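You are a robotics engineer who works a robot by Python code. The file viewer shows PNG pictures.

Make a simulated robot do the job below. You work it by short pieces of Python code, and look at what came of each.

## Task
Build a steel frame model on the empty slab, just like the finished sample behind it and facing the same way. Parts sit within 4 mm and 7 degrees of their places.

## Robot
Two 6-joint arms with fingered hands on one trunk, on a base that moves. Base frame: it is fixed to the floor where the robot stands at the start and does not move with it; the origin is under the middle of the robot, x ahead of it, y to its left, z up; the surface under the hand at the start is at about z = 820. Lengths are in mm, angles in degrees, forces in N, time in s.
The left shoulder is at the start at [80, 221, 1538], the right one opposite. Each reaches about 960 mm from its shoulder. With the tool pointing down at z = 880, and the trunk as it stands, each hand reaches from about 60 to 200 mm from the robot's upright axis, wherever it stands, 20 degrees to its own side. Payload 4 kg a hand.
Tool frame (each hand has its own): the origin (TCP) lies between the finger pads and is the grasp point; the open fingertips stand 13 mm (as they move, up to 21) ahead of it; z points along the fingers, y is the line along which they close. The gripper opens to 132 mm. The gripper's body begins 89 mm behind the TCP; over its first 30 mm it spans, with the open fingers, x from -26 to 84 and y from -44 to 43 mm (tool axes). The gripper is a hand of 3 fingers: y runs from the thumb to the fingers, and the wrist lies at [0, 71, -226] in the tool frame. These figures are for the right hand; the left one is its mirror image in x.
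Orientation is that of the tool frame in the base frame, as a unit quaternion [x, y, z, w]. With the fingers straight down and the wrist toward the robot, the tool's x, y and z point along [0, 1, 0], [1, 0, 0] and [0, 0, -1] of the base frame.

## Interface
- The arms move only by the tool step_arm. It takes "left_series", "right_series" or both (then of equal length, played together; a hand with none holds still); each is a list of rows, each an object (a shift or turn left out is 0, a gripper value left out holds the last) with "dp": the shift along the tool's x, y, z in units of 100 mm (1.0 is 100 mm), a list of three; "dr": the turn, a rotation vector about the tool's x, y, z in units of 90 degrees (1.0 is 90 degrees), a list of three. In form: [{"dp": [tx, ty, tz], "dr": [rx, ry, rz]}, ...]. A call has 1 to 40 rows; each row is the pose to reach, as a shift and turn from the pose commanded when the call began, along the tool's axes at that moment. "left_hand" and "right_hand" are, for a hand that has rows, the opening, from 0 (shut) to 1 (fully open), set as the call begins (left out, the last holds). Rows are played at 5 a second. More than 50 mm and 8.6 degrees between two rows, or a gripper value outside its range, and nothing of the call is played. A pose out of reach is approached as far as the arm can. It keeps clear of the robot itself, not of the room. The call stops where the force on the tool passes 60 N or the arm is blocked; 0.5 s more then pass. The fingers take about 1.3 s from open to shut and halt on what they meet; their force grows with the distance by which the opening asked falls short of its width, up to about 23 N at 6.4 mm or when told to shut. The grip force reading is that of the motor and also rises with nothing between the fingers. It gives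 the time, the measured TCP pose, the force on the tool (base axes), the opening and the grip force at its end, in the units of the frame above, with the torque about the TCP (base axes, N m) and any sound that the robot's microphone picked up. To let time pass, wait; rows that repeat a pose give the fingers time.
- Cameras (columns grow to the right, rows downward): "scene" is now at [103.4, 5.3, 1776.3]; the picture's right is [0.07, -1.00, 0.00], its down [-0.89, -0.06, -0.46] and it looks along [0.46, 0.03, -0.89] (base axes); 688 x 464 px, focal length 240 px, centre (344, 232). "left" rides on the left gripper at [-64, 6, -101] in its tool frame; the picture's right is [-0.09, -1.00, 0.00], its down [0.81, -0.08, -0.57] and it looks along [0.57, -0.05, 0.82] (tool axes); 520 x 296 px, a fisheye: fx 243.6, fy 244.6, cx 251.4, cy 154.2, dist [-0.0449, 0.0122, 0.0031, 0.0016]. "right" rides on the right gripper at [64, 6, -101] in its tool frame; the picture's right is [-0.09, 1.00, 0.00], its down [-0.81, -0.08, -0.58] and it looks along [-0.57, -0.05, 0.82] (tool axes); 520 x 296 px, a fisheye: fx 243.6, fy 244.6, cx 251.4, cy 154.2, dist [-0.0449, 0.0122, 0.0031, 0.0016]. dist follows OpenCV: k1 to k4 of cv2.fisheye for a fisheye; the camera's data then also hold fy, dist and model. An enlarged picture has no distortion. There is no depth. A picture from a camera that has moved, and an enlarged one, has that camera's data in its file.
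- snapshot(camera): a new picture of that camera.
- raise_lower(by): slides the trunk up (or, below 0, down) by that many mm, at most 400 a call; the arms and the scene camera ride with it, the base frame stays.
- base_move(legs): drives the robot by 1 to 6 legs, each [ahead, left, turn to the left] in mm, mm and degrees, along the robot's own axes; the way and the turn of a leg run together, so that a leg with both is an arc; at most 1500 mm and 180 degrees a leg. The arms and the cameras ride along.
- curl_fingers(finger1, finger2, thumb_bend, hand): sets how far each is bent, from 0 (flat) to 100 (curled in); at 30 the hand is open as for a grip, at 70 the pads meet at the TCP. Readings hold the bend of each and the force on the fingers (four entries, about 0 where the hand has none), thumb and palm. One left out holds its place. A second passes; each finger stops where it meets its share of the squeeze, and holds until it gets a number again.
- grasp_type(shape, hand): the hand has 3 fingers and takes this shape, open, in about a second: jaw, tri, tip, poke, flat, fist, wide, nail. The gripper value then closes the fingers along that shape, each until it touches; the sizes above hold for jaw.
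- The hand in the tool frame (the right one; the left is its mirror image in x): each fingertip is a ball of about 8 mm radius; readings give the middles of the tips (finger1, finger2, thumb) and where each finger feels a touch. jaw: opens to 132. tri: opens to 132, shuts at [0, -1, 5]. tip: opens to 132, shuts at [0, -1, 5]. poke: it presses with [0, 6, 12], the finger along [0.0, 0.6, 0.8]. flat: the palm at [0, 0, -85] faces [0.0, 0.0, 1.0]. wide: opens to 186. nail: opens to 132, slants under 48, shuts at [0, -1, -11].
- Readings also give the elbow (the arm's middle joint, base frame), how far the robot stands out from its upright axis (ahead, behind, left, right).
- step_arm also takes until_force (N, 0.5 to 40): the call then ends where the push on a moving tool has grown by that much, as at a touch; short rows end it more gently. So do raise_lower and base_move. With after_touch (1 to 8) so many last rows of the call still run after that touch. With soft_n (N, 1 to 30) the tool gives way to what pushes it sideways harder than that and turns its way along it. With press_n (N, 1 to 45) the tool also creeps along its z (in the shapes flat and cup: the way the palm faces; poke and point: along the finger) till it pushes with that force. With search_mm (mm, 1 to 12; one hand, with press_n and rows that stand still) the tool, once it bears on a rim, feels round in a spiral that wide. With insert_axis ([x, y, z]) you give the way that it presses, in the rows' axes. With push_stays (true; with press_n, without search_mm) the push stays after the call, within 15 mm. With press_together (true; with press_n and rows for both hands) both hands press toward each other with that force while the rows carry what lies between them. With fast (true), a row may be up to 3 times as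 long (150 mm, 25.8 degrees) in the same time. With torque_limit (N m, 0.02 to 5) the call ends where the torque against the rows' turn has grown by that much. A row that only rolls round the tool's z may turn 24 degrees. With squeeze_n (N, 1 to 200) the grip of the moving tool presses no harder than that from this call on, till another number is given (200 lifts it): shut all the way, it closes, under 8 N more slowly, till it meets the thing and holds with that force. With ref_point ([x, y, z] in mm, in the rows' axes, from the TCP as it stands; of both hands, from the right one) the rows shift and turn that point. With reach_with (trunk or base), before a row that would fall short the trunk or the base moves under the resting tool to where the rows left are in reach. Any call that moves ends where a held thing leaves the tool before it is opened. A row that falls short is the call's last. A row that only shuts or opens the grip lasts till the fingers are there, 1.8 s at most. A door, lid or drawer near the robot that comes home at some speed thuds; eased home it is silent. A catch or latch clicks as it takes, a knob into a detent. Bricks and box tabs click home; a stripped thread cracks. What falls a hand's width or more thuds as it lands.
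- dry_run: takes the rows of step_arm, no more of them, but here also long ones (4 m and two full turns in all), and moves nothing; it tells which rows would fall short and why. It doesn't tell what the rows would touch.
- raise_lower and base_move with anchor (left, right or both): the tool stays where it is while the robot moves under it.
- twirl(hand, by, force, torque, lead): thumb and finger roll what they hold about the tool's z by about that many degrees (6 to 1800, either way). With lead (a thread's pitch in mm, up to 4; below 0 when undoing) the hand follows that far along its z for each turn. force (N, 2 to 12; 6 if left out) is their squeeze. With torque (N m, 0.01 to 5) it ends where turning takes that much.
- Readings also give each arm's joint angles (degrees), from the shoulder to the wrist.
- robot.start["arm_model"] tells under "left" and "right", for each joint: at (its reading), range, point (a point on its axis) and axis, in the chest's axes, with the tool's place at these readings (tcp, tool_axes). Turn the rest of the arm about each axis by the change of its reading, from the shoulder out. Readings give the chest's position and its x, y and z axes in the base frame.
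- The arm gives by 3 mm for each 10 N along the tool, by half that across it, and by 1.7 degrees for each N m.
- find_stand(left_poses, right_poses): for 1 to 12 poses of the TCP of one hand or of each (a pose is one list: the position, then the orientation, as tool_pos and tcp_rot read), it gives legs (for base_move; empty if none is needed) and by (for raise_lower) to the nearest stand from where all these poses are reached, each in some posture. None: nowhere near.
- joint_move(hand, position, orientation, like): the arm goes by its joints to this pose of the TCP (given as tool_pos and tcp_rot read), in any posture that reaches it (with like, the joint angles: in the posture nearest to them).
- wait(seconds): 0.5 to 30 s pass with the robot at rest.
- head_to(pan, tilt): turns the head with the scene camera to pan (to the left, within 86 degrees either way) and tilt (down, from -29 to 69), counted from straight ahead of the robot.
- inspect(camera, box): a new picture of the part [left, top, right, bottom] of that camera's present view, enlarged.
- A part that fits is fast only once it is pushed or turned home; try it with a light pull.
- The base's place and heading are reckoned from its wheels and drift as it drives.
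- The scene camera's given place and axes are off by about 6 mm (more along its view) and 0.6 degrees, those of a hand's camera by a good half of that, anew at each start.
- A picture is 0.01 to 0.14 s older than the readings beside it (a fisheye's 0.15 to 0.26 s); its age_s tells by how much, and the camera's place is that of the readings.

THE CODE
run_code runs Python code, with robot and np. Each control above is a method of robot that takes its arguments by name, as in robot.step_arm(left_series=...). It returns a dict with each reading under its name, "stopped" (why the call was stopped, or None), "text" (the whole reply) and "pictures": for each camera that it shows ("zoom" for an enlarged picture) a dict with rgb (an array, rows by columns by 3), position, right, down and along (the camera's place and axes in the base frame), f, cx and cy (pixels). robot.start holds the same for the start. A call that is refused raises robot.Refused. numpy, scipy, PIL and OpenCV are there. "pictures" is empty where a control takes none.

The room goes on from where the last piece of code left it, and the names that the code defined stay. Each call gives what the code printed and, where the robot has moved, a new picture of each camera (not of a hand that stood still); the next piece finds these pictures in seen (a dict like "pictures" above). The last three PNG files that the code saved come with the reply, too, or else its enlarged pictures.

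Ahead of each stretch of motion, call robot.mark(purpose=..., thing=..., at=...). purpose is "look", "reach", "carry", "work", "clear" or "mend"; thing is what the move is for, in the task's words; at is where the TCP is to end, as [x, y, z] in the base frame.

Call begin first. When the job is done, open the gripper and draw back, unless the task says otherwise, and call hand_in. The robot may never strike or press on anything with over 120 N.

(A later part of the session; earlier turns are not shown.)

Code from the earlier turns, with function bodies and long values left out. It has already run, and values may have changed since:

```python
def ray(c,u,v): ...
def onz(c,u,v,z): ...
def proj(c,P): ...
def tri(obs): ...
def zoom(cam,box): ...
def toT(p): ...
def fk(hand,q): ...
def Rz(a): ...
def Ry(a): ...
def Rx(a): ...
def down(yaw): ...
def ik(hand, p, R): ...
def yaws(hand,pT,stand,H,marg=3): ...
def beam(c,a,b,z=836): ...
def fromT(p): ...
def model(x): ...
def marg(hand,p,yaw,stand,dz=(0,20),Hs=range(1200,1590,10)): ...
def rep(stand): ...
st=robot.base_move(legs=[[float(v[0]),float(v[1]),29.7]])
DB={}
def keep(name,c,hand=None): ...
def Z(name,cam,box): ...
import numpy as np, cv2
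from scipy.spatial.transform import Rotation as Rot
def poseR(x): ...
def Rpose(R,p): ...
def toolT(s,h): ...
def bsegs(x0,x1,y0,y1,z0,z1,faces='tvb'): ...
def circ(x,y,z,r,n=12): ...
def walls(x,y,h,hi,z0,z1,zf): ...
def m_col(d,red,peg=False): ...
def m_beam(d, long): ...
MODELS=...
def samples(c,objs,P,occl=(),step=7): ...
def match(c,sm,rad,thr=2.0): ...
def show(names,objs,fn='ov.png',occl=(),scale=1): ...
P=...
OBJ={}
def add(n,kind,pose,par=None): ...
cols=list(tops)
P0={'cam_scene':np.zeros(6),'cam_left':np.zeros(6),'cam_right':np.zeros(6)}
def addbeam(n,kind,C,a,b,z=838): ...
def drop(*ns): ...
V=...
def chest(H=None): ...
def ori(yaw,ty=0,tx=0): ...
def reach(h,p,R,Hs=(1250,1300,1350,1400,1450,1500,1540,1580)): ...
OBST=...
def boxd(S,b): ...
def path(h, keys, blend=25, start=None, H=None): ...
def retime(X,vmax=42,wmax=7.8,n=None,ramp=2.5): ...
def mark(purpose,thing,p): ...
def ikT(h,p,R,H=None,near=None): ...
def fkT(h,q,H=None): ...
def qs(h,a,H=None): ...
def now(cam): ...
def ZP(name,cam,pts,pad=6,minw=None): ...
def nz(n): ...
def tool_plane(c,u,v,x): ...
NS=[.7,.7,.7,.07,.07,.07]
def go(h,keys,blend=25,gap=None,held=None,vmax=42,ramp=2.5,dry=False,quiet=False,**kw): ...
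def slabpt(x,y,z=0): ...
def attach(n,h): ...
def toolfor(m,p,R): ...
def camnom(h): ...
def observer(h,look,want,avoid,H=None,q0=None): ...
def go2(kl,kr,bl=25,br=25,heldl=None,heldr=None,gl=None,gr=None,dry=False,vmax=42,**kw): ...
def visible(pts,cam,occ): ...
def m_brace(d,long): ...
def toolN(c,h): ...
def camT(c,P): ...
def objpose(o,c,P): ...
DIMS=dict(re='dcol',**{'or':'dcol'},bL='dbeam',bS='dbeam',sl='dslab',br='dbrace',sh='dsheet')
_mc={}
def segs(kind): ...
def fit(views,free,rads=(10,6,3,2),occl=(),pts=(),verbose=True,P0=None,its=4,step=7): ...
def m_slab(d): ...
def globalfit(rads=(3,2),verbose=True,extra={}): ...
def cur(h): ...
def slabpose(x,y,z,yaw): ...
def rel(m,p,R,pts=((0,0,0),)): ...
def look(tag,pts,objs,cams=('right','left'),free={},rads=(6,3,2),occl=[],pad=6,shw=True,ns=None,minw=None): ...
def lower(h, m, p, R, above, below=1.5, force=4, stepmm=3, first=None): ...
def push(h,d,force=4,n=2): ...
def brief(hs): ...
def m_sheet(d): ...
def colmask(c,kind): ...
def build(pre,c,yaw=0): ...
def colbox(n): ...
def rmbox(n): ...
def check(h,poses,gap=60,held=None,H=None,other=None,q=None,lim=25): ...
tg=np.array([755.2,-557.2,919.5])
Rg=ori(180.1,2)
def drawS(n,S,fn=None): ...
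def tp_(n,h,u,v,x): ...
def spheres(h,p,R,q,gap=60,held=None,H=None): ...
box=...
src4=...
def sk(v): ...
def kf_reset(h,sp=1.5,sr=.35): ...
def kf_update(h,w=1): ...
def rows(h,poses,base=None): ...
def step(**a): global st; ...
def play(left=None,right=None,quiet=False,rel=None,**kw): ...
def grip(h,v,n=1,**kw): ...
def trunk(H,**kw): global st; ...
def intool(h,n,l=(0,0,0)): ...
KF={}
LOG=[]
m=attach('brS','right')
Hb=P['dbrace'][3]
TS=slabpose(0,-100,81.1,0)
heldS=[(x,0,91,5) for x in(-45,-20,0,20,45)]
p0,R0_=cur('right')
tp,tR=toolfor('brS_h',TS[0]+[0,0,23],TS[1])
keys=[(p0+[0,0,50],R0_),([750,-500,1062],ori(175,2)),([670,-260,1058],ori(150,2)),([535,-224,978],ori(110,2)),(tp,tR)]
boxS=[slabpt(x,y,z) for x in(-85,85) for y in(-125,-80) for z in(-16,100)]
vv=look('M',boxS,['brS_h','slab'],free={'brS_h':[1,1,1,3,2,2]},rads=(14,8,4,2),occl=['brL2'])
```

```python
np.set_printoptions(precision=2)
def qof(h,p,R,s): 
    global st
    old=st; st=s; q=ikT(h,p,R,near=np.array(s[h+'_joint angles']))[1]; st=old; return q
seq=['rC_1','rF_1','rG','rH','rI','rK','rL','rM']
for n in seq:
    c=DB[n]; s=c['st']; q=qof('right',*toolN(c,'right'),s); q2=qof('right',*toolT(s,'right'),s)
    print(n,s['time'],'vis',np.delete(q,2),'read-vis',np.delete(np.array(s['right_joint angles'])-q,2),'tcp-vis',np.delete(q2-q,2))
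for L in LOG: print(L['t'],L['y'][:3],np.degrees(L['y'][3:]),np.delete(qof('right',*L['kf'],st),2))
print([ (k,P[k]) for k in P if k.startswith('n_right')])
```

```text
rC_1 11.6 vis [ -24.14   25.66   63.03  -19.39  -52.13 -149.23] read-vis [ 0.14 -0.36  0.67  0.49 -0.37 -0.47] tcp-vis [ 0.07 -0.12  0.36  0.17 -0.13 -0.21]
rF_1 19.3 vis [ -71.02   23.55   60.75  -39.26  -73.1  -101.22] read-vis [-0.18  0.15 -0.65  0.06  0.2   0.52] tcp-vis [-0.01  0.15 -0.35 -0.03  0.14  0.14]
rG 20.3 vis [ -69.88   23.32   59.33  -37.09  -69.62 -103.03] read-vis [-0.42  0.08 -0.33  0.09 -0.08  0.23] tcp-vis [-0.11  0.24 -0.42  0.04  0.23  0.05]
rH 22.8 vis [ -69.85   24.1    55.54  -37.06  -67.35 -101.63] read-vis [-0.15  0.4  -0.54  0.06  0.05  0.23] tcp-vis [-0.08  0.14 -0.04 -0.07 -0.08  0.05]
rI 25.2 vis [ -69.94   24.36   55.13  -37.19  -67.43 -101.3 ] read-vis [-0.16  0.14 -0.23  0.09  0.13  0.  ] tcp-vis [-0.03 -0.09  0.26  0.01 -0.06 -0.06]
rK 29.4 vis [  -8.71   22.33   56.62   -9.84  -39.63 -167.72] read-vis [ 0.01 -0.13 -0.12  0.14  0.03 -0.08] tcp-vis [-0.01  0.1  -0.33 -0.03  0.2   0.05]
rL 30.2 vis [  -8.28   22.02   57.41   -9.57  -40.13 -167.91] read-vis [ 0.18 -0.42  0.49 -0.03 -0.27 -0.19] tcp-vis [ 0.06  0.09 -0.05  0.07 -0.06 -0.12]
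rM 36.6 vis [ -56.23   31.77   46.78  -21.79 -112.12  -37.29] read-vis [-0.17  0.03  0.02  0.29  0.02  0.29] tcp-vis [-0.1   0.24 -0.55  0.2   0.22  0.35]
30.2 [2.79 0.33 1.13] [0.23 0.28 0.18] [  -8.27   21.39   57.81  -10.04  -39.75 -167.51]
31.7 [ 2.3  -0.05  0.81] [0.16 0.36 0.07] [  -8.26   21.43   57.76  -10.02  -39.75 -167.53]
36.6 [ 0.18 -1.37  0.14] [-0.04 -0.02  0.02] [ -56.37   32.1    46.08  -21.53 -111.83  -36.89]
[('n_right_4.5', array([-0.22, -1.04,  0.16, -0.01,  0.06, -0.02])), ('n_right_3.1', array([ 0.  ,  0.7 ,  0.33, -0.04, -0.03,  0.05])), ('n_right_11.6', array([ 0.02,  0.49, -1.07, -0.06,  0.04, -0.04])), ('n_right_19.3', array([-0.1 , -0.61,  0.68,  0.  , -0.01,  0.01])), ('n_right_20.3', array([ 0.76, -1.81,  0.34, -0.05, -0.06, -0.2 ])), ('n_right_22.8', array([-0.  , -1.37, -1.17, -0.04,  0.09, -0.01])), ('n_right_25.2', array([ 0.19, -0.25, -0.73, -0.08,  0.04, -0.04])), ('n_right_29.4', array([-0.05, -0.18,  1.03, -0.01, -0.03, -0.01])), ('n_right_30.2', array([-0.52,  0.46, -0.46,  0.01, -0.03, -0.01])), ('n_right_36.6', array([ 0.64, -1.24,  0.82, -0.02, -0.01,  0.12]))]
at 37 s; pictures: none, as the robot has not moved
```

```python
def m_braceS(P):
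    d=P['dbrace'].copy(); d[7:10]=P['dbrS']; return m_brace(d,0)
P['dbrS']=np.array([4.,14,7.])
MODELS['brS']=m_braceS
def segs(kind):
    key=(kind,P[DIMS[kind[:2]]].tobytes(),P['dbrS'].tobytes() if kind=='brS' else 0)
    if key not in _mc:
        if len(_mc)>2000: _mc.clear()
        _mc[key]=np.array(MODELS[kind](P)[0],float)
    return _mc[key]
MODELS['brS']=lambda P:(lambda S,B:(S[:-8],B))(*m_braceS(P))
_mc.clear()
fit(vv,{'brS_h':[1,1,1,3,2,2],**{nz(n):NS for n in vv}},rads=(4,2),P0=P0)
rel('brS_h',*TS,[(49,0,-Hb),(-49,0,-Hb)])
FINE=[]
def fine(h,tp,tR,**kw):
    a=cur(h); s0=st; go(h,[(tp,tR)],vmax=kw.pop('vmax',8),ramp=1.5,rel=True,**kw); FINE.append(dict(h=h,s0=s0,s1=st,a=a,b=(tp,tR)))
tp,tR=toolfor('brS_h',TS[0]+[0,0,19],TS[1])
fine('right',tp,tR)
vv=look('N',boxS,['brS_h','slab'],free={'brS_h':[1,1,1,1,1,1]},occl=['brL2'])
rel('brS_h',*TS,[(49,0,-Hb),(-49,0,-Hb)])
```

```text
rM/brS_h 81/97 0.20; rM/slab 173/333 0.34; lM/brS_h 53/101 0.67; lM/slab 340/376 0.20
brS_h [  0.03  -0.25   3.03  -3.65  -2.   -89.85] +- [0.07 0.27 0.31 0.08 0.18 0.21]
n_right_36.6 [ 0.73 -1.21  0.84 -0.02  0.01  0.15] +- [0.15 0.15 0.29 0.07 0.07 0.05]
n_left_36.6 [-0.42 -0.48  0.11 -0.02  0.01 -0.06] +- [0.22 0.39 0.34 0.05 0.04 0.04]
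rel rot [-3.3  -0.21  0.42] [ 1.78 -7.19 25.01] [ 1.79 -7.92 24.68]
right 3 rows; joint margin 3@0 dq 2 end q [ -56.   30.    0.   50.  -20. -110.  -37.] {}
right T [ 493.31 -220.18  944.1     2.2    -3.78   89.81] F [0.48 0.64 0.1 ] gap 4.0 ff [7.0, 7.0, 0.0, 0.1, 14.0, 0.1] q [ -56.   30.    0.   49.  -19. -110.  -37.] [[11.8, 3.5, 5.4], [-11.5, 3.5, 5.0], [0.1, -3.2, 3.5]]
t 37.5 H 1582.0 stopped  [] {}
err [ 0.67  2.67 -0.87] [ 0.14  0.19 -0.11]
rN/brS_h 75/91 0.27; rN/slab 212/355 0.35; lN/brS_h 71/107 0.70; lN/slab 322/371 0.20
n_right_37.5 [ 1.1  -1.11  0.96 -0.04 -0.   -0.02] +- [0.13 0.14 0.25 0.07 0.06 0.05]
n_left_37.5 [-0.42 -0.19  0.18 -0.01  0.01 -0.05] +- [0.22 0.4  0.35 0.05 0.04 0.04]
brS_h [ -0.13  -0.09   3.49  -3.7   -1.48 -90.06] +- [0.08 0.24 0.26 0.08 0.16 0.21]
rel rot [ 0.04  0.72 -0.31] [ 0.41  1.17 18.93] [ 0.42  1.7  20.16]
at 38 s; pictures: scene, right, ov.png
```

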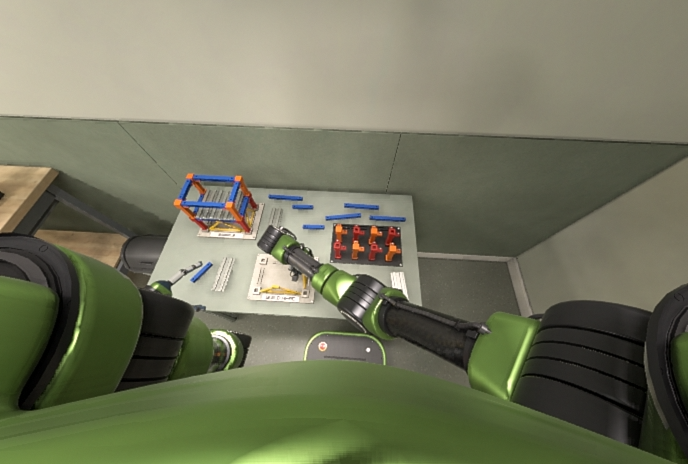

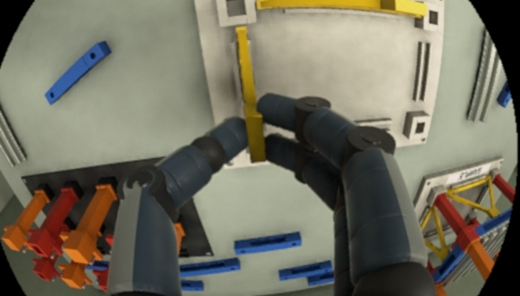

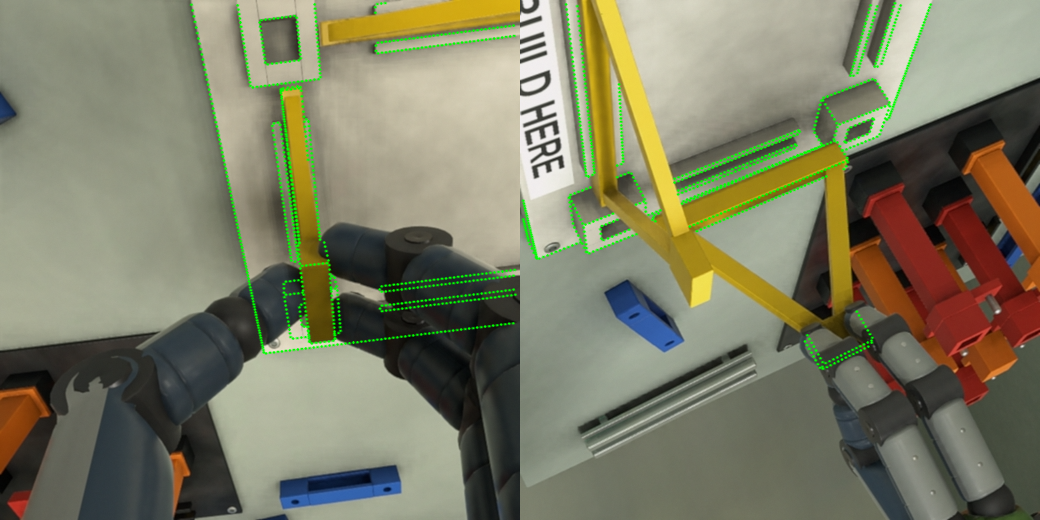

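```python
def qT(h,pose,s): return np.delete(qof(h,*pose,s),2)
def an(h,n0,n1,tgt):
    s0,s1=DB[n0]['st'],DB[n1]['st']; a=qT(h,toolN(DB[n0],h),s0); b=qT(h,toolN(DB[n1],h),s1); t_=qT(h,tgt,s1)
    print(n1,'cmd',t_-a,'\n   lost',t_-b,'\n   motor lost',t_-a-np.delete(np.array(s1[h+'_joint angles'])-s0[h+'_joint angles'],2))
an('right','rM','rN',FINE[-1]['b'])
an('right','rK','rL',(tg+[-0.3,0,0],Rg))
pG,RG=toolT(DB['rG']['st'],'right'); an('right','rF_1','rG',(pG-[0.33,1,-2.17],Rot.from_rotvec(-np.radians([.22,-.43,-.01])).as_matrix()@RG))
print('prev dir M',np.diff([qT('right',x,st) for x in retime(path('right',keys[-1:],start=(np.array(keys[-2][0],float),keys[-2][1],st['right_joint angles'])))[-3:]],axis=0))
a=cur('right'); print('descent',qT('right',(a[0]-[0,0,19],a[1]),st)-qT('right',a,st))
```

```text
rN cmd [ 0.62 -2.04  3.07  1.96  1.67  0.01] 
   lost [-0.16 -0.58  0.94 -0.22 -0.34 -0.05] 
   motor lost [-0.08 -0.34  0.47 -0.24 -0.13  0.01]
rL cmd [ 0.35 -0.99  1.82 -0.3  -0.66  0.24] 
   lost [-0.08 -0.68  1.03 -0.57 -0.16  0.44] 
   motor lost [-0.25 -0.39  0.42 -0.4   0.14  0.54]
rG cmd [ 1.18 -0.05 -1.3   2.76  3.15 -2.47] 
   lost [ 0.04  0.19  0.12  0.59 -0.32 -0.66] 
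   motor lost [ 0.28  0.25 -0.2   0.56 -0.05 -0.37]
prev dir M [[-0.25 -0.11 -0.64  2.15 -0.65  3.86]
 [-0.08 -0.05 -0.2   0.74 -0.19  1.29]]
descent [ 0.    1.73 -6.29  0.49  4.3   1.59]
at 38 s; pictures: none, as the robot has not moved
```

```python
src5=r'''
WP={h:np.array([.1,.6,0,.95,.5,.3,.5]) for h in('left','right')}
def addS(h,pose,s,near=None):
    m,q=ikT(h,*pose,near=np.array(st[h+'_joint angles']) if near is None else near)
    if q is None: return pose,near
    a,A,_=fkT(h,q); b,B,_=fkT(h,q+s); return (pose[0]+b-a,B@A.T@pose[1]),q
def comp(h,poses):
    s=SP[h].copy(); base,q=addS(h,cur(h),s); out=[]; ss=[]
    if q is None: q=np.array(st[h+'_joint angles'])
    for ps in poses:
        q1=ikT(h,*ps,near=q)[1]
        if q1 is not None: s=np.clip(s+5*(q1-q),-WP[h]/2,WP[h]/2); q=q1
        out.append(addS(h,ps,s,q)[0]); ss.append(s)
    return base,out,ss
def kf_update(h,w=1):
    p,R,S=KF[h]; m,M=addS(h,toolT(st,h),SP[h])[0]; y=np.r_[m-p,Rot.from_matrix(M@R.T).as_rotvec()]
    N=np.diag([1.2**2]*3+[np.radians(.25)**2]*3)/w; K=S@np.linalg.inv(S+N); d=K@y
    KF[h]=[p+d[:3],Rot.from_rotvec(d[3:]).as_matrix()@R,(np.eye(6)-K)@S]; return y
_SS={}
def step(**a):
    global st
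    st=robot.step_arm(**a)
    for h in('left','right'):
        rs=a.get(h+'_series')
        if not rs: continue
        p,R,S=KF[h]; k=len(rs)-1; loose=st['stopped'] or any(k in a for k in('press_n','soft_n'))
        if st['stopped']:
            m=toolT(st,h)[0]; k=int(np.argmin([np.linalg.norm(p+R@np.array(r.get('dp',[0,0,0]))*100-m) for r in rs]))
        r=rs[k]; ss=_SS.pop(h,None)
        if ss: SP[h]=ss[k]
        d=R@np.array(r.get('dp',[0,0,0]))*100; F=np.eye(6); F[:3,3:]=-sk(d); S=F@S@F.T+np.diag([.05**2]*3+[np.radians(.01)**2]*3)
        if loose: S=S+np.diag([1,1,25,0,0,0.])
        if 'soft_n' in a or 'search_mm' in a: S=S+np.diag([25,25,25]+[np.radians(.3)**2]*3)
        KF[h]=[p+d,R@Rot.from_rotvec(np.radians(np.array(r.get('dr',[0,0,0]))*90)).as_matrix(),S]
        y=kf_update(h,1 if np.linalg.norm(d)>20 or loose else .1)
        LOG.append(dict(h=h,rows=rs,t=st['time'],y=y,kw={k:v for k,v in a.items() if 'series' not in k},st={k:v for k,v in st.items() if k not in('pictures','text')},stopped=st['stopped'],kf=KF[h][:2],s=SP[h]))
    return st
def play(left=None,right=None,quiet=False,rel=None,**kw):
    hs=[h for h,x in(('left',left),('right',right)) if x]; D=dict(left=left,right=right); n=max(len(D[h]) for h in hs)
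    for h in hs: D[h]=D[h]+[D[h][-1]]*(n-len(D[h]))
    for i in range(0,n,40):
        a={}
        for h in hs:
            base,ps,ss=comp(h,D[h][i:i+40]); _SS[h]=ss
            far=max(np.linalg.norm(p-base[0]) for p,R in ps)>110 or len(ps)>16
            a[h+'_series']=rows(h,ps,base if (rel if rel is not None else not far) else KF[h][:2])
        step(**a,**kw)
        if st['stopped']: break
    if not quiet: brief(hs)
    return st
def retime(X,vmax=42,wmax=7.2,n=None,ramp=2.5):
    Rr=Rot.from_quat(X[:,3:]); d=np.maximum(np.linalg.norm(np.diff(X[:,:3],axis=0),axis=1)/vmax,np.degrees((Rr[:-1].inv()*Rr[1:]).magnitude())/wmax)
    s=np.r_[0,np.cumsum(d+1e-9)]; N=n or max(2,int(np.ceil(s[-1]+ramp)))
    if n is None and s[-1]<ramp: N=max(2,int(np.ceil(2*np.sqrt(s[-1]*ramp))))
    t=(np.arange(N*20)+.5)/20; v=np.minimum(1,np.minimum(t,N-t)/ramp); u=np.cumsum(v)[19::20]; u=u/u[-1]*s[-1]
    Y=np.stack([np.interp(u,s,X[:,i]) for i in range(7)],1)
    return [(y[:3],Rot.from_quat(y[3:]).as_matrix()) for y in Y]
'''
open('mot3.py','w').write(src5); exec(src5)
SP={'right':WP['right']/2*np.array([1,-1,0,1,1,1,1]),'left':WP['left']/2*np.array([1,-1,0,-1,1,-1,-1])}
KF['right'][2]=KF['right'][2]+np.diag([1,1,1]+[np.radians(.15)**2]*3); kf_update('right')
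lower('right','brS_h',*TS,above=11,first=3,below=2.5)
vv=look('O',boxS,['brS_h','slab'],free={'brS_h':[1,1,1,2,1,1]},occl=['brL2'])
rel('brS_h',*TS,[(49,0,-Hb),(-49,0,-Hb)])
```

```text
right T [ 490.78 -218.96  926.2     1.5    -3.25   90.32] F [ 0.35 -1.01  0.5 ] gap 4.6 ff [7.2, 8.3, 0.2, 0.0, 15.5, 0.1] q [ -56.   32.    0.   44.  -20. -106.  -35.] [[11.9, 4.0, 4.4], [-10.7, 4.3, 3.5], [0.4, -4.2, 3.9]]
t 40.2 H 1581.9 stopped stopped in row 8 (right hand): the force on the tool changed by as much as was asked; the commanded pose now l [] {}
tcp-target [-2.03  3.69  0.68]
rO/brS_h 82/94 0.25; rO/slab 211/344 0.26; lO/brS_h 34/84 0.77; lO/slab 290/331 0.17
n_right_40.2 [ 0.38 -0.61  0.17 -0.03 -0.01 -0.07] +- [0.11 0.12 0.24 0.07 0.06 0.05]
n_left_40.2 [-0.44 -0.38  0.11 -0.02  0.02 -0.06] +- [0.22 0.4  0.34 0.05 0.04 0.04]
brS_h [ -0.99  -0.65   2.86  -4.24  -1.6  -90.22] +- [0.09 0.28 0.26 0.08 0.19 0.17]
rel rot [-1.03 -0.1  -0.06] [-0.93  0.49  0.26] [-0.93  0.6   0.1 ]
at 40 s; pictures: scene, right, ov.png
```

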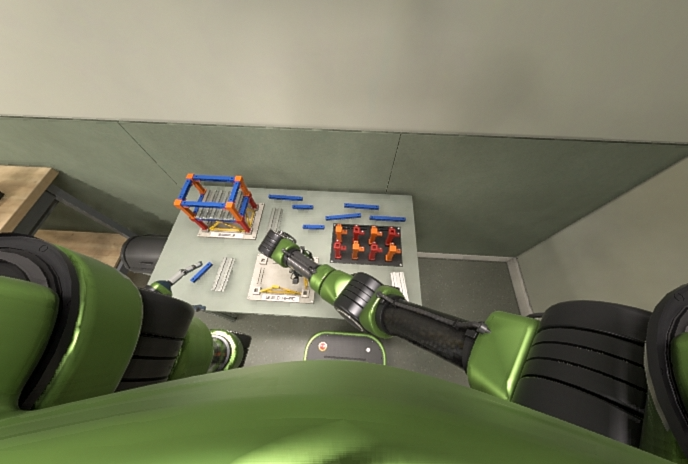

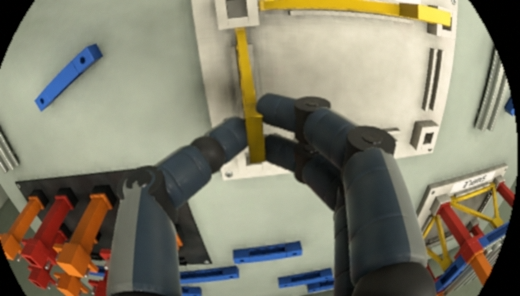

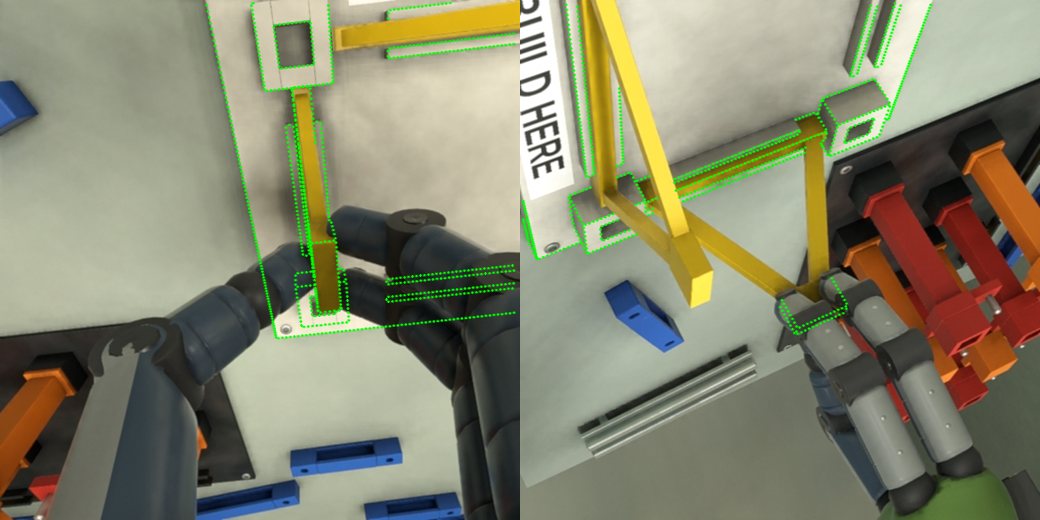

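```python
mark('clear','short brace',cur('right')[0])
grip('right',0.26)
add('brS2','brS',Rpose(TS[1],TS[0]))
vv=look('P',boxS,['brS2','slab'],free={'brS2':[2,2,2,3,2,2]},occl=['brL2'],shw=False)
rel('brS2',*TS,[(49,0,-Hb),(-49,0,-Hb),(0,0,0)])
OBST['brR']=(443,543,-229,-217,800,930)
SOC=dict(FL=(-65,100,0),FR=(-65,-100,90),BL=(65,100,-90),BR=(65,-100,180))
Hs=(1400,1450,1500,1540,1585)
for h,ns in(('right',['rF3','rB4']),('left',['rF1','rB2'])):
    for n in ns: print(h,n,reach(h,[*P[n][:2],942.5],ori(-90),Hs),'|up',reach(h,[*P[n][:2],1080],ori(-90),Hs[-2:]))
for h in('right','left'):
  for n,(x,y,w) in SOC.items(): print(h,n,reach(h,slabpt(x,y,102.5),ori(-90+w),Hs),'|up',reach(h,slabpt(x,y,122),ori(-90+w),Hs[-2:]))
```

```text
right T [ 490.83 -218.87  926.1     1.5    -3.25   90.32] F [ 0.   0.  -0.9] gap 34.7 ff [0.0, 0.0, 0.0, 0.1, 0.1, 0.0] q [ -56.   32.    0.   44.  -20. -106.  -35.] 
t 41.5 H 1582.0 stopped  [] {}
[[11.6, 24.8, 4.3], [-12.0, 24.9, 4.8], [0.6, -25.5, 3.6]]
rP/brS2 52/60 0.43; rP/slab 242/358 0.25; lP/brS2 49/83 0.63; lP/slab 295/331 0.18
n_right_41.5 [ 0.47 -0.53  0.24 -0.03  0.   -0.07] +- [0.11 0.12 0.21 0.07 0.06 0.04]
n_left_41.5 [-0.4  -0.24  0.11 -0.02  0.01 -0.06] +- [0.22 0.4  0.34 0.05 0.04 0.04]
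brS2 [ 492.53 -222.74  929.1    -0.02    0.17   -0.34] +- [0.2  0.15 0.16 0.14 0.18 0.32]
rel rot [-0.02  0.17 -0.42] [-0.76 -0.13 -0.04] [-0.76  0.6   0.25] [-0.47  0.26  0.11]
right rF3 1400:7(109,-107,114) 1450:14(103,-100,109) 1500:20(96,-94,104) 1540:25(90,-89,99) 1585:31(82,-83,94) |up 1540:8(108,-106,114) 1585:13(103,-101,109)
right rB4 1400:5(94,-109,105) 1450:10(88,-104,99) 1500:16(81,-98,94) 1540:21(75,-93,89) 1585:28(66,-86,84) |up 1540:5(94,-109,104) 1585:10(89,-104,99)
left rF1 1400:-13(97,-128,-85) 1450:-7(92,-122,-79) 1500:-1(85,-116,-73) 1540:3(78,-111,-68) 1585:9(70,-105,-63) |up 1540:-13(97,-128,-85) 1585:-8(92,-123,-79)
left rB2 1400:-8(72,-123,-75) 1450:-2(66,-117,-69) 1500:4(57,-110,-64) 1540:11(47,-103,-59) 1585:21(30,-93,-52) |up 1540:-7(72,-122,-75) 1585:-2(66,-117,-70)
right FL 1400:16(74,-70,155) 1450:19(68,-63,152) 1500:22(59,-55,149) 1540:25(50,-48,146) 1585:31(36,-38,140) |up 1540:23(55,-52,148) 1585:28(43,-43,143)
right FR 1400:-18(92,-133,77) 1450:-12(87,-127,70) 1500:-6(80,-121,65) 1540:0(73,-115,60) 1585:5(64,-109,55) |up 1540:-3(77,-118,62) 1585:2(68,-112,57)
right BL 1400:36(38,-74,-112) 1450:18(20,-63,-103) 1500:-- 1540:-- 1585:-- |up 1540:-- 1585:--
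right BR 1400:-18(68,-133,-56) 1450:-12(61,-127,-50) 1500:-4(52,-119,-45) 1540:3(42,-111,-41) 1585:14(16,-96,-34) |up 1540:0(47,-115,-43) 1585:9(32,-105,-38)
left FL 1400:9(137,-103,-124) 1450:16(130,-95,-118) 1500:23(123,-88,-113) 1540:29(117,-83,-109) 1585:37(109,-77,-104) |up 1540:26(120,-85,-111) 1585:34(112,-79,-106)
left FR 1400:-47(128,-162,24) 1450:-38(122,-153,17) 1500:-29(115,-144,14) 1540:-23(109,-138,12) 1585:-15(101,-130,11) |up 1540:-26(112,-141,13) 1585:-18(105,-133,11)
left BL 1400:14(124,-86,157) 1450:17(119,-77,154) 1500:20(112,-69,151) 1540:22(106,-63,149) 1585:25(98,-56,146) |up 1540:21(109,-66,150) 1585:24(102,-59,147)
left BR 1400:-1(119,-116,109) 1450:4(113,-110,103) 1500:10(106,-104,97) 1540:16(100,-98,92) 1585:21(93,-93,87) |up 1540:13(103,-101,94) 1585:19(96,-95,89)
at 42 s; pictures: scene, right, 127_zoom.png, 129_zoom.png
```

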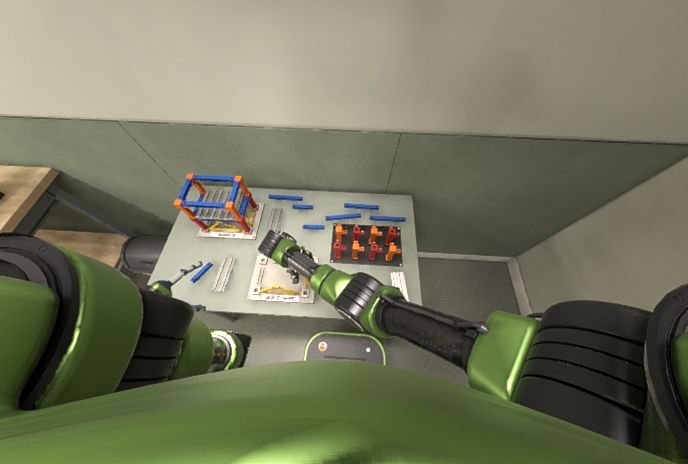

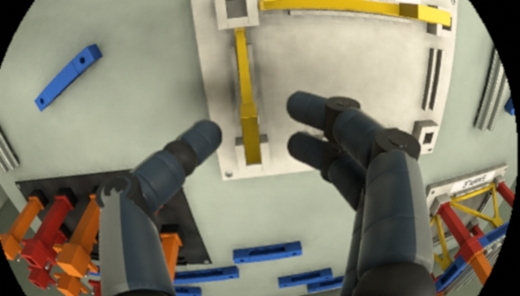

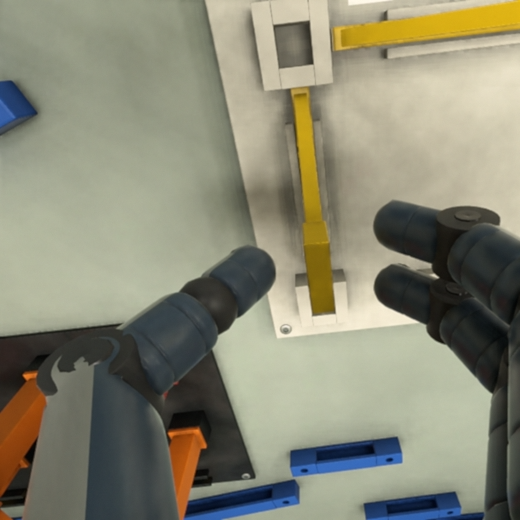

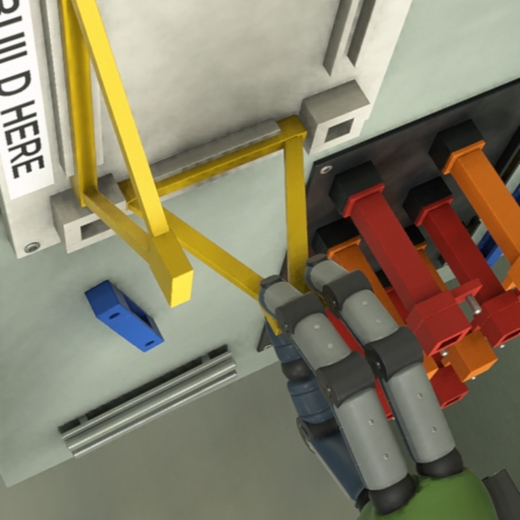

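```python
p0,R0_=cur('right'); n='rF3'; top=np.array([*P[n][:2],944.]); Rg=ori(-90+P[n][5])
keys=[(p0+[0,0,45],R0_@Rx(-4)),(top+[0,0,70],Rg,'j'),(top+[0,0,22],Rg)]
ps=go('right',keys,blend=40,dry=True)
print(np.array([p for p,R in ps])[::3])
```

```text
right 30 rows; joint margin 2@2 dq 10 end q [ -8.   6.   0.  87.  40. -87.  98.] {'brR': (7, 0), 'rF1': (13, 12), 'rF3': (14, 29), 'oF2q': (25, 29), 'rF3q': (20, 29)}
every row is in reach
[[ 491.4  -219.43  934.68]
 [ 521.41 -228.55  969.99]
 [ 563.58 -251.12  971.57]
 [ 599.27 -283.62  975.6 ]
 [ 625.46 -323.32  980.33]
 [ 640.36 -366.29  984.81]
 [ 643.68 -408.08  989.05]
 [ 636.69 -444.52  994.02]
 [ 622.05 -472.47 1001.54]
 [ 603.85 -490.19  999.33]]
at 42 s; pictures: scene
```

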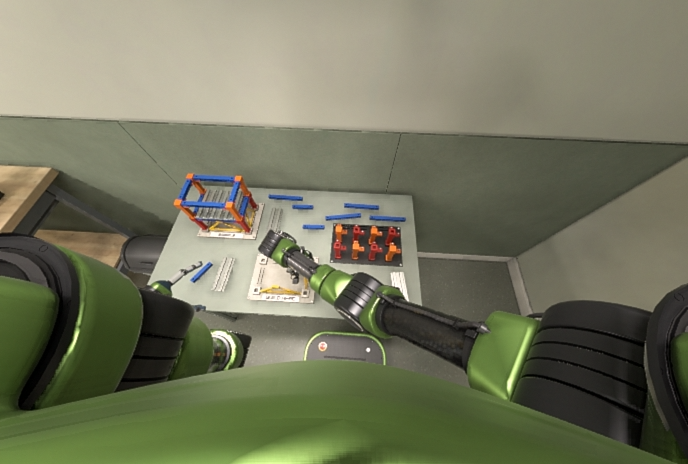

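```python
s=open('mot.py').read(); i=s.index('def path('); j=s.index('def retime(')
ptxt=s[i:j].replace("q=ikT(h,p,R,H,near=q)[1]; n=max","n=max").replace("Ps.append(c+(p-a)*(1-t)+(p1-b)*t if mode=='j' else p+(p1-p)*t)","Ps.append((c+(p-a)*(1-t)+(p1-b)*t if mode=='j' else p+(p1-p)*t)+np.array(k[3] if len(k)>3 else [0,0,0])*np.sin(np.pi*t))")
exec(ptxt)
keys=[(p0+[0,0,45],R0_@Rx(-4)),(top+[0,0,70],Rg,'j',[0,0,18]),(top+[0,0,22],Rg)]
mark('reach','red column',top-[0,0,1.5])
go('right',keys,blend=40)
def cbox(n,r=40,dz=(-110,5)):
    p=objpose(n,dict(st=st),P)[0]; return [p+np.array([x,y,z]) for x in(-r,r) for y in(-r,r) for z in dz]
vv=look('Q',cbox('rF3'),['rF3','oF2','oF4','oB3'],cams=('right',),occl=cols,rads=(10,5,3,2))
print(intool('right','rF3'),cur('right')[0]-top,LOG[-1]['y'])
```

```text
right 30 rows; joint margin 1@2 dq 10 end q [ -8.   6.   0.  87.  40. -87.  98.] {'brR': (7, 0), 'rF3': (14, 29), 'oF2q': (25, 29), 'rF3q': (20, 29)}
right T [ 601.21 -492.97  962.     -0.47    0.01  -89.78] F [0.5  0.06 0.2 ] gap 34.8 ff [0.0, 0.0, 0.0, 0.1, 0.0, 0.0] q [ -8.   6.   0.  87.  40. -88.  98.] 
t 48.0 H 1580.1 stopped  [] {}
err [-2.01 -2.34 -4.  ] [0.01 0.47 0.06]
rQ/rF3 202/265 0.44; rQ/oF2 119/172 0.41; rQ/oF4 56/92 0.54
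n_right_48.0 [ 0.08 -2.49  0.93  0.01  0.01 -0.04] +- [0.06 0.04 0.11 0.03 0.04 0.03]
[ 2.11 -4.82 18.91] [-1.93 -4.83 18.93] [-2.03 -2.32 -3.99  0.    0.01  0.  ]
at 48 s; pictures: scene, right, ov.png
```

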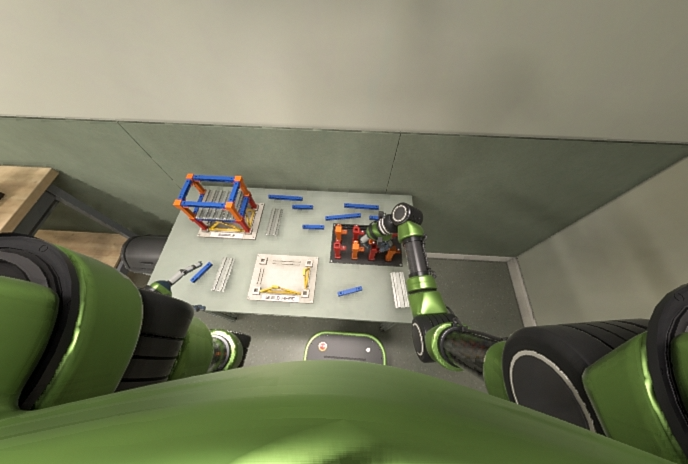

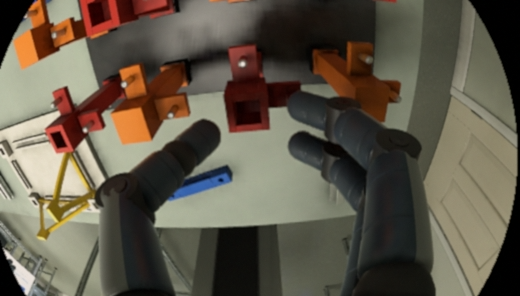

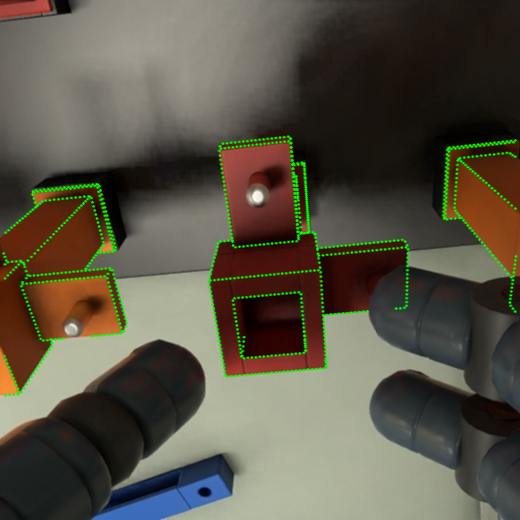

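```python
V.update({'rQ':['rF3','oF2','oF4'],'rK':['brS','rB4','b5'],'rP':['slab','brS2','brL2'],'lP':['slab','brL2'],'rM':['slab','brL2'],'rG':['slab'],'rD':['brL','b3']})
DB['rD']['occl']=cols; DB['rP']['occl']=['brL2','brS2']; DB['rM']['occl']=['brL2','brS_h']; DB['rG']['occl']=['brL_h']
NS=[.9,.9,.9,.07,.07,.07]
globalfit((3,2),verbose=3)
print([(k[8:],P[k][:3]) for k in P if k.startswith('n_right')])
print(intool('right','rF3'),[P[n][:2] for n in cols])
```

```text
slab [ 492.61 -122.26  848.34    0.      0.      0.06] +- [0.34 0.31 0.75 0.06]
zg [838.52 944.47 921.75] +- [0.76 0.76 9.  ]
cam_scene [ 1.34  2.9  -2.34  0.4  -0.02  0.1 ] +- [0.93 0.91 1.25 0.05 0.06 0.06]
cam_left [ 0.94  1.37 -3.85 -0.08  0.1   0.31] +- [0.58 0.77 0.68 0.04 0.06 0.05]
cam_right [-1.46  3.73  0.01 -0.04 -0.27  0.35] +- [0.31 0.51 0.69 0.03 0.04 0.05]
dcol [ 11.95   7.43  25.43  20.03  33.9    7.87   8.73 100.9    2.83   6.    11.  ] +- [0.02 0.04 0.09 0.07 0.05 0.03 0.03 0.18 0.24 1.   2.  ]
dbeam [11.75  7.97 17.19  3.3  39.   22.  ] +- [0.07 0.02 0.1  0.03 0.07]
dbrace [12.83  3.92 16.02 95.61 49.02  4.02 10.34  7.29 15.98  8.1   3.17  2.95] +- [0.07 0.03 3.   0.35 0.16 0.02 0.31 2.12 2.13 0.37 0.1  0.02]
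dslab [ 64.99 100.03  14.88   7.37  16.28  99.84 134.98  10.43  59.85  34.72   4.69   8.42   8.1 ] +- [0.06 0.1  0.03 0.04 0.06 0.1  0.14 0.11 0.12 0.12 0.02 0.02 0.05]
[('4.5', array([-0.62, -0.7 ,  0.  ])), ('3.1', array([-0.42,  1.09,  0.14])), ('11.6', array([ 0.05,  0.97, -1.33])), ('19.3', array([-0.19,  0.15,  0.44])), ('20.3', array([ 0.71, -1.3 ,  0.13])), ('22.8', array([-0.  , -1.37, -1.17])), ('25.2', array([-0.25, -0.6 , -1.6 ])), ('29.4', array([-0.04,  0.16,  0.76])), ('30.2', array([-0.52,  0.46, -0.46])), ('36.6', array([ 0.56, -0.77,  0.5 ])), ('37.5', array([ 1.1 , -1.11,  0.96])), ('40.2', array([ 0.38, -0.61,  0.17])), ('41.5', array([ 0.24, -0.03,  0.08])), ('48.0', array([-0.27, -1.83,  0.72])), ('13.3', array([-0.14,  0.27,  0.26]))]
[ 2.1  -4.6  18.23] [array([ 602.79, -342.  ]), array([ 602.87, -416.13]), array([ 602.87, -490.19]), array([ 602.9, -564.1]), array([ 677.74, -341.96]), array([ 677.84, -416.01]), array([ 677.91, -490.05]), array([ 677.99, -564.08])]
at 48 s; pictures: none, as the robot has not moved
```

```python
def descend(h,tp,tR,k=3,stepmm=6,**kw):
    p0,R0=cur(h); rv=Rot.from_matrix(R0.T@tR).as_rotvec(); dz=p0[2]-tp[2]; n=max(k,int(np.ceil(abs(dz)/stepmm))); ps=[]
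    for i in range(1,n+1):
        a=min(1,i/max(1,n//2)); b=i/n; b=b*b*(3-2*b)*.5+b*.5
        ps.append((np.r_[p0[:2]+(tp[:2]-p0[:2])*a,p0[2]-dz*b],R0@Rot.from_rotvec(rv*a).as_matrix()))
    s0=st; a=cur(h); play(**{h:ps},rel=True,**kw); FINE.append(dict(h=h,s0=s0,s1=st,a=a,b=(tp,tR),ps=ps,sp=SP[h]))
def colgrip(n,yaw=-90,ty=0,depth=1.5):
    p,R=objpose(n,dict(st=st),P); Rg=ori(yaw+P[n][5],ty); return p-[0,0,depth]+Rg@[0,.4,0]-np.r_[(Rg@[0,0,4.5])[:2],0],Rg
tp,tR=colgrip('rF3')
descend('right',tp,tR)
vv=look('R',cbox('rF3'),['rF3','oF2','oF4'],cams=('right',),occl=cols)
print(intool('right','rF3'),cur('right')[0]-tp)
```

```text
right T [ 607.18 -487.98  945.3     0.58   -0.04  -89.89] F [ 0.12 -0.99 -0.4 ] gap 34.8 ff [0.0, 0.0, 0.0, 0.0, 0.1, 0.0] q [ -9.   6.   0.  84.  40. -84.  96.] 
t 49.3 H 1580.1 stopped  [] {}
rR/rF3 168/220 0.40; rR/oF2 105/175 0.51; rR/oF4 61/103 0.50
n_right_49.3 [-0.67  0.09  0.8   0.02 -0.03 -0.02] +- [0.07 0.04 0.11 0.03 0.04 0.04]
[-3.66  2.29  1.59] [3.64 2.7  3.13]
at 49 s; pictures: scene, right, ov.png
```

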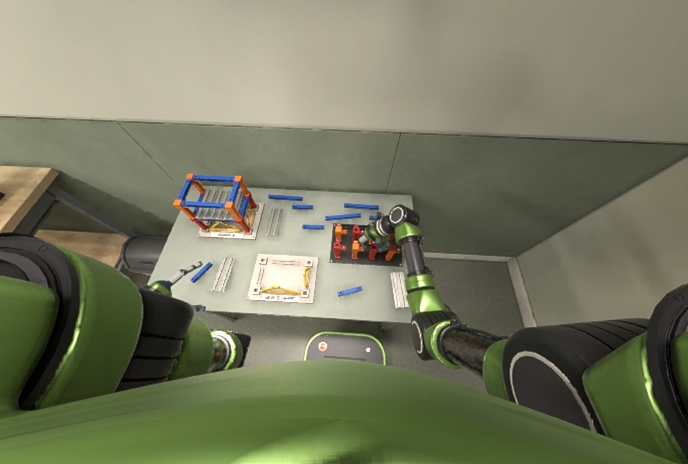

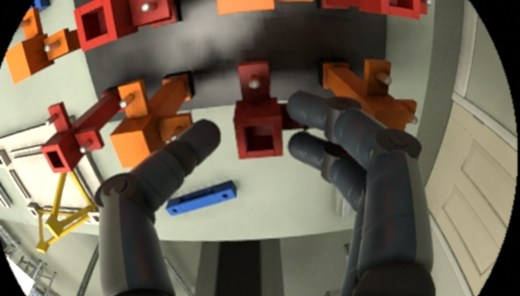

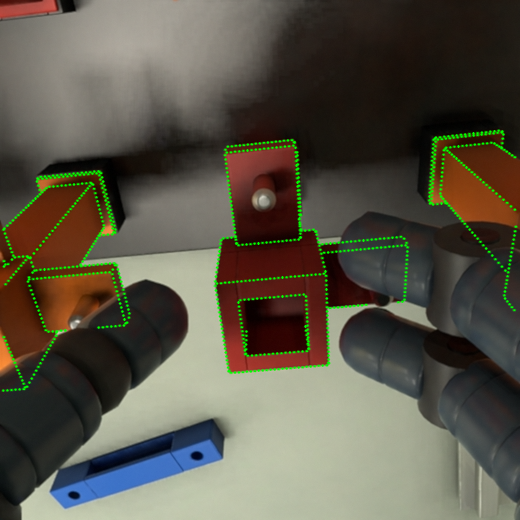

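```python
def nvis(h,s): return toolN(dict(st=s),h)
prev=DB['rM']['st']
for L in LOG:
    if L['t']<=36.7 or L['h']!='right': continue
    s=L.get('st') or DB['rN']['st']; r=L['rows'][-1]
    p0,R0=nvis('right',prev); c=(p0+R0@np.array(r['dp'])*100,R0@Rot.from_rotvec(np.radians(np.array(r.get('dr',[0,0,0]))*90)).as_matrix())
    p1,R1=nvis('right',s); pr,Rr=toolT(s,'right'); q0=qT('right',(p0,R0),prev); qc=qT('right',c,s); q1=qT('right',(p1,R1),s)
    print(L['t'],bool(L['stopped']),'cmd',c[0]-p0,'vis-cmd',p1-c[0],np.degrees(Rot.from_matrix(R1@c[1].T).as_rotvec()),'read step-cmd',pr-toolT(prev,'right')[0]-(c[0]-p0))
    print('     dq cmd',qc-q0,'vis-cmd',q1-qc,'motor-cmd',np.delete(np.array(s['right_joint angles'])-prev['right_joint angles'],2)-(qc-q0),s['chest position'])
    prev=s
print(np.array([r['dp'] for r in LOG[-1]['rows']])*100)
```

```text
37.5 False cmd [-1.42  2.12 -5.67] vis-cmd [1.94 1.12 0.43] [ 0.09  0.19 -0.12] read step-cmd [ 1.4   1.46 -0.03]
     dq cmd [ 0.62 -2.05  3.08  1.96  1.67  0.  ] vis-cmd [ 0.19  0.5  -0.75  0.18  0.24 -0.03] motor-cmd [ 0.08  0.35 -0.48  0.24  0.13 -0.  ] [292.7, -288.3, 1582.0]
40.2 True cmd [ -1.74  -0.11 -21.37] vis-cmd [-1.5   1.83  2.68] [-0.19 -0.19  0.02] read step-cmd [-0.79  1.33  3.47]
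     dq cmd [-0.42  1.6  -6.53  0.    4.61  1.92] vis-cmd [-0.35 -0.03  0.51 -0.11 -0.63  0.2 ] motor-cmd [-0.18 -0.1   0.63 -0.3  -0.71 -0.12] [292.6, -288.2, 1581.9]
41.5 False cmd [0. 0. 0.] vis-cmd [-0.09  0.66 -0.18] [0.02 0.02 0.01] read step-cmd [ 0.05  0.09 -0.1 ]
     dq cmd [ 0.01  0.01 -0.03  0.    0.02  0.  ] vis-cmd [-0.04  0.15 -0.29  0.05  0.13  0.07] motor-cmd [-0.01 -0.01  0.03 -0.    0.08 -0.  ] [292.5, -288.2, 1582.0]
48.0 False cmd [ 111.61 -271.29   38.19] vis-cmd [-1.74 -4.6  -1.65] [ 0.08  0.25 -0.16] read step-cmd [-1.23 -2.81 -2.29]
     dq cmd [ 47.99 -26.12  44.63  59.54  18.28 132.91] vis-cmd [ 0.65 -0.24 -0.    0.15 -0.3  -0.37] motor-cmd [ 0.41  0.02 -1.03 -0.24  0.42 -0.21] [292.4, -288.8, 1580.1]
49.3 False cmd [  5.36   5.31 -17.2 ] vis-cmd [0.21 1.6  0.58] [-0.05 -0.28 -0.18] read step-cmd [ 0.61 -0.32  0.5 ]
     dq cmd [-0.66  0.68 -3.71  0.03  3.33 -2.02] vis-cmd [-0.26 -0.15  0.29 -0.11  0.38  0.25] motor-cmd [-0.04  0.12  0.11 -0.03  0.17  0.02] [292.4, -288.8, 1580.1]
[[ 4.47 -2.64  1.63]
 [ 5.53 -4.53  7.54]
 [ 5.48 -5.31 13.15]
 [ 5.52 -5.29 17.15]]
at 49 s; pictures: none, as the robot has not moved
```

```python
for h in WP: WP[h]=WP[h]*0; SP[h]=SP[h]*0; kf_reset(h,1.2,.25)
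descend('right',tp,tR,k=3)
vv=look('S',cbox('rF3'),['rF3','oF2','oF4'],cams=('right',),occl=cols,shw=False)
e=cur('right')[0]-tp; print(intool('right','rF3'),e)
```

```text
right T [ 602.76 -490.86  942.8     0.09    0.33  -89.78] F [ 0.09 -0.05  0.3 ] gap 34.8 ff [0.1, 0.0, 0.1, 0.1, 0.0, 0.0] q [ -8.   6.   0.  83.  40. -84.  95.] 
t 50.2 H 1580.1 stopped  [] {}
rS/rF3 172/240 0.43; rS/oF2 131/193 0.47; rS/oF4 62/99 0.48
n_right_50.2 [ 0.38 -0.23  1.61  0.06 -0.04  0.02] +- [0.06 0.04 0.1  0.03 0.04 0.04]
[-0.26 -0.91 -0.06] [ 0.26 -0.51  1.44]
at 50 s; pictures: scene, right, 143_zoom.png
```

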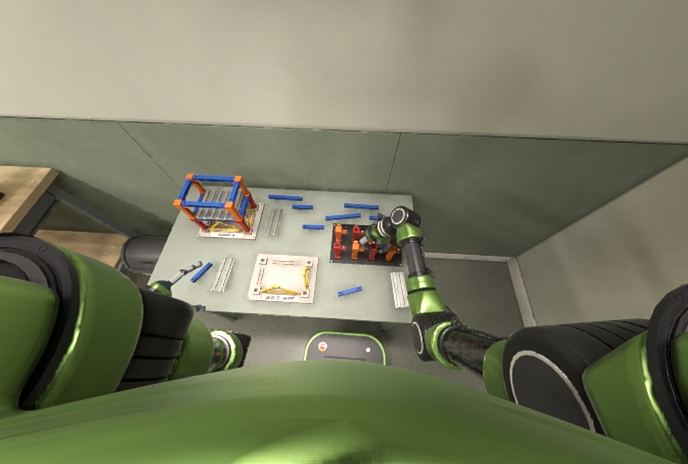

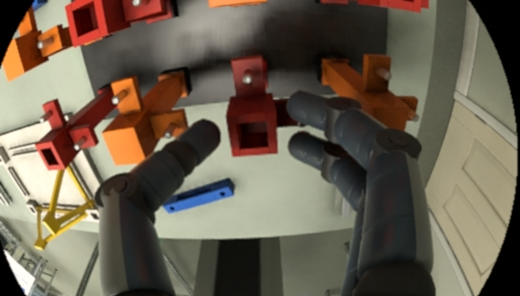

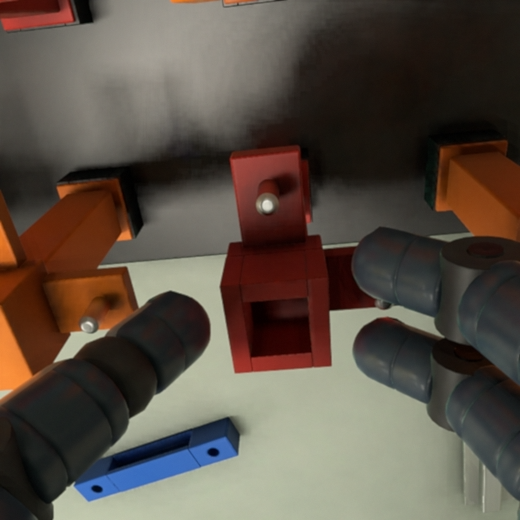

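```python
descend('right',tp-[0,0,.7],tR,k=2,quiet=True)
grip('right',0.0,squeeze_n=15)
add('tmp','red',[*P['rF3'][:2],P['zg'][1],0,0,P['rF3'][5]])
vv=look('T',cbox('rF3'),['tmp','oF2','oF4'],cams=('right',),occl=[c for c in cols if c!='rF3'],free={'tmp':[1,1,.3,1,1,1]})
print(intool('right','tmp'))
```

```text
right T [ 603.13 -491.42  940.4     0.19   -0.17  -89.89] F [ 0.29  0.3  -0.1 ] gap 21.3 ff [7.7, 6.8, 0.1, 0.0, 14.2, 0.0] q [ -8.   6.   0.  83.  40. -84.  95.] [[10.4, 11.9, 4.8], [-11.0, 11.4, 4.9], [-0.4, -12.4, 3.8]]
t 52.4 H 1580.1 stopped  [] {}
[[12.8, 17.1, 4.6], [-12.8, 16.8, 4.9], [0.0, -17.8, 2.7]]
rT/tmp 153/222 0.36; rT/oF2 143/187 0.40; rT/oF4 67/100 0.53
n_right_52.4 [-0.87 -0.79 -0.48  0.02 -0.02 -0.01] +- [0.08 0.08 0.11 0.05 0.05 0.04]
tmp [ 602.81 -491.43  944.48    0.96   -0.23    0.62] +- [0.13 0.1  0.19 0.09 0.28 0.17]
[ 0.57 -0.77 -4.56]
at 52 s; pictures: scene, right, ov.png
```

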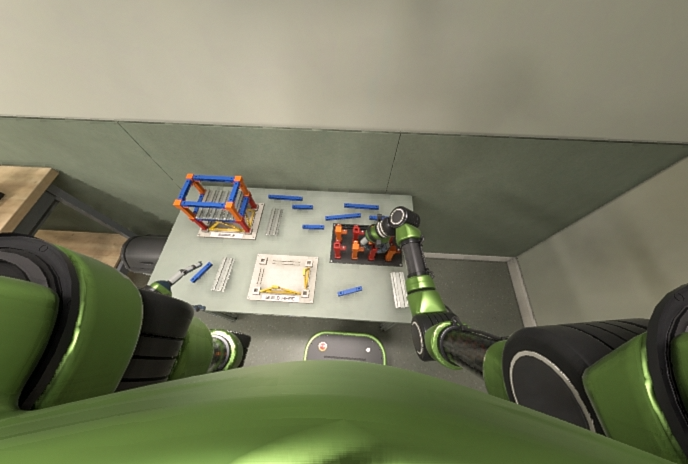

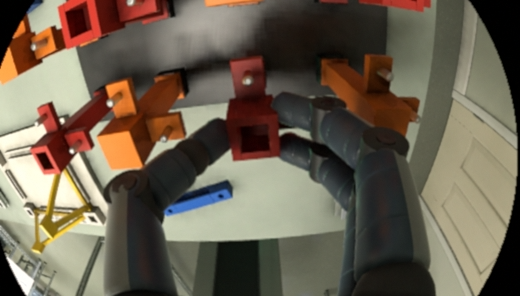

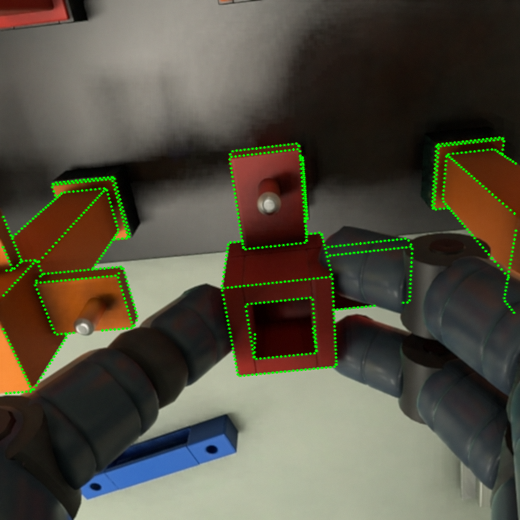

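```python
def take(n,h,src='tmp',kind=None):
    m=attach(src,h); P[n+'_h']=P.pop(m); OBJ.pop(m); OBJ[n+'_h']=(kind or OBJ[n][0],h); rmbox(n)
    if n in cols_left: cols_left.remove(n)
    return n+'_h'
cols_left=list(cols)
m=take('rF3','right',kind='redp')
def heldcol(m):
    x=P[m]; R=poseR(x); L=[(0,0,z,r) for z,r in((-12,16),(-40,12),(-65,12),(-90,12),(-102,15),(-112,8))]+[(26,0,-20,11),(0,-26,-20,11)]
    return [(*(down(0).T@(x[:3]+R@np.array(l[:3],float))),l[3]) for l in L]
def coltarget(n,lvl=1):
    x,y,w=SOC[n]; return slabpose(x,y,104*lvl,w)
TC=coltarget('FR'); tp,tR=toolfor(m,TC[0]+[0,0,21],TC[1]); p0,R0_=cur('right')
keys=[(p0+[0,0,38],R0_),([520,-480,985],ori(-75)),([432,-300,976],ori(-18)),(tp,tR)]
ps=go('right',keys,blend=30,held=heldcol(m),dry=True,vmax=36)
```

```text
right 16 rows; joint margin 3@13 dq 6 end q [ -52.   19.    0.   71.   33. -112.   59.] {'table': (12, 0), 'oF2c': (21, 0), 'oF2q': (17, 0), 'oF4': (23, 0), 'slab': (3, 15), 'brF': (0, 15), 'brR': (0, 14)}
every row is in reach
at 52 s; pictures: scene
```

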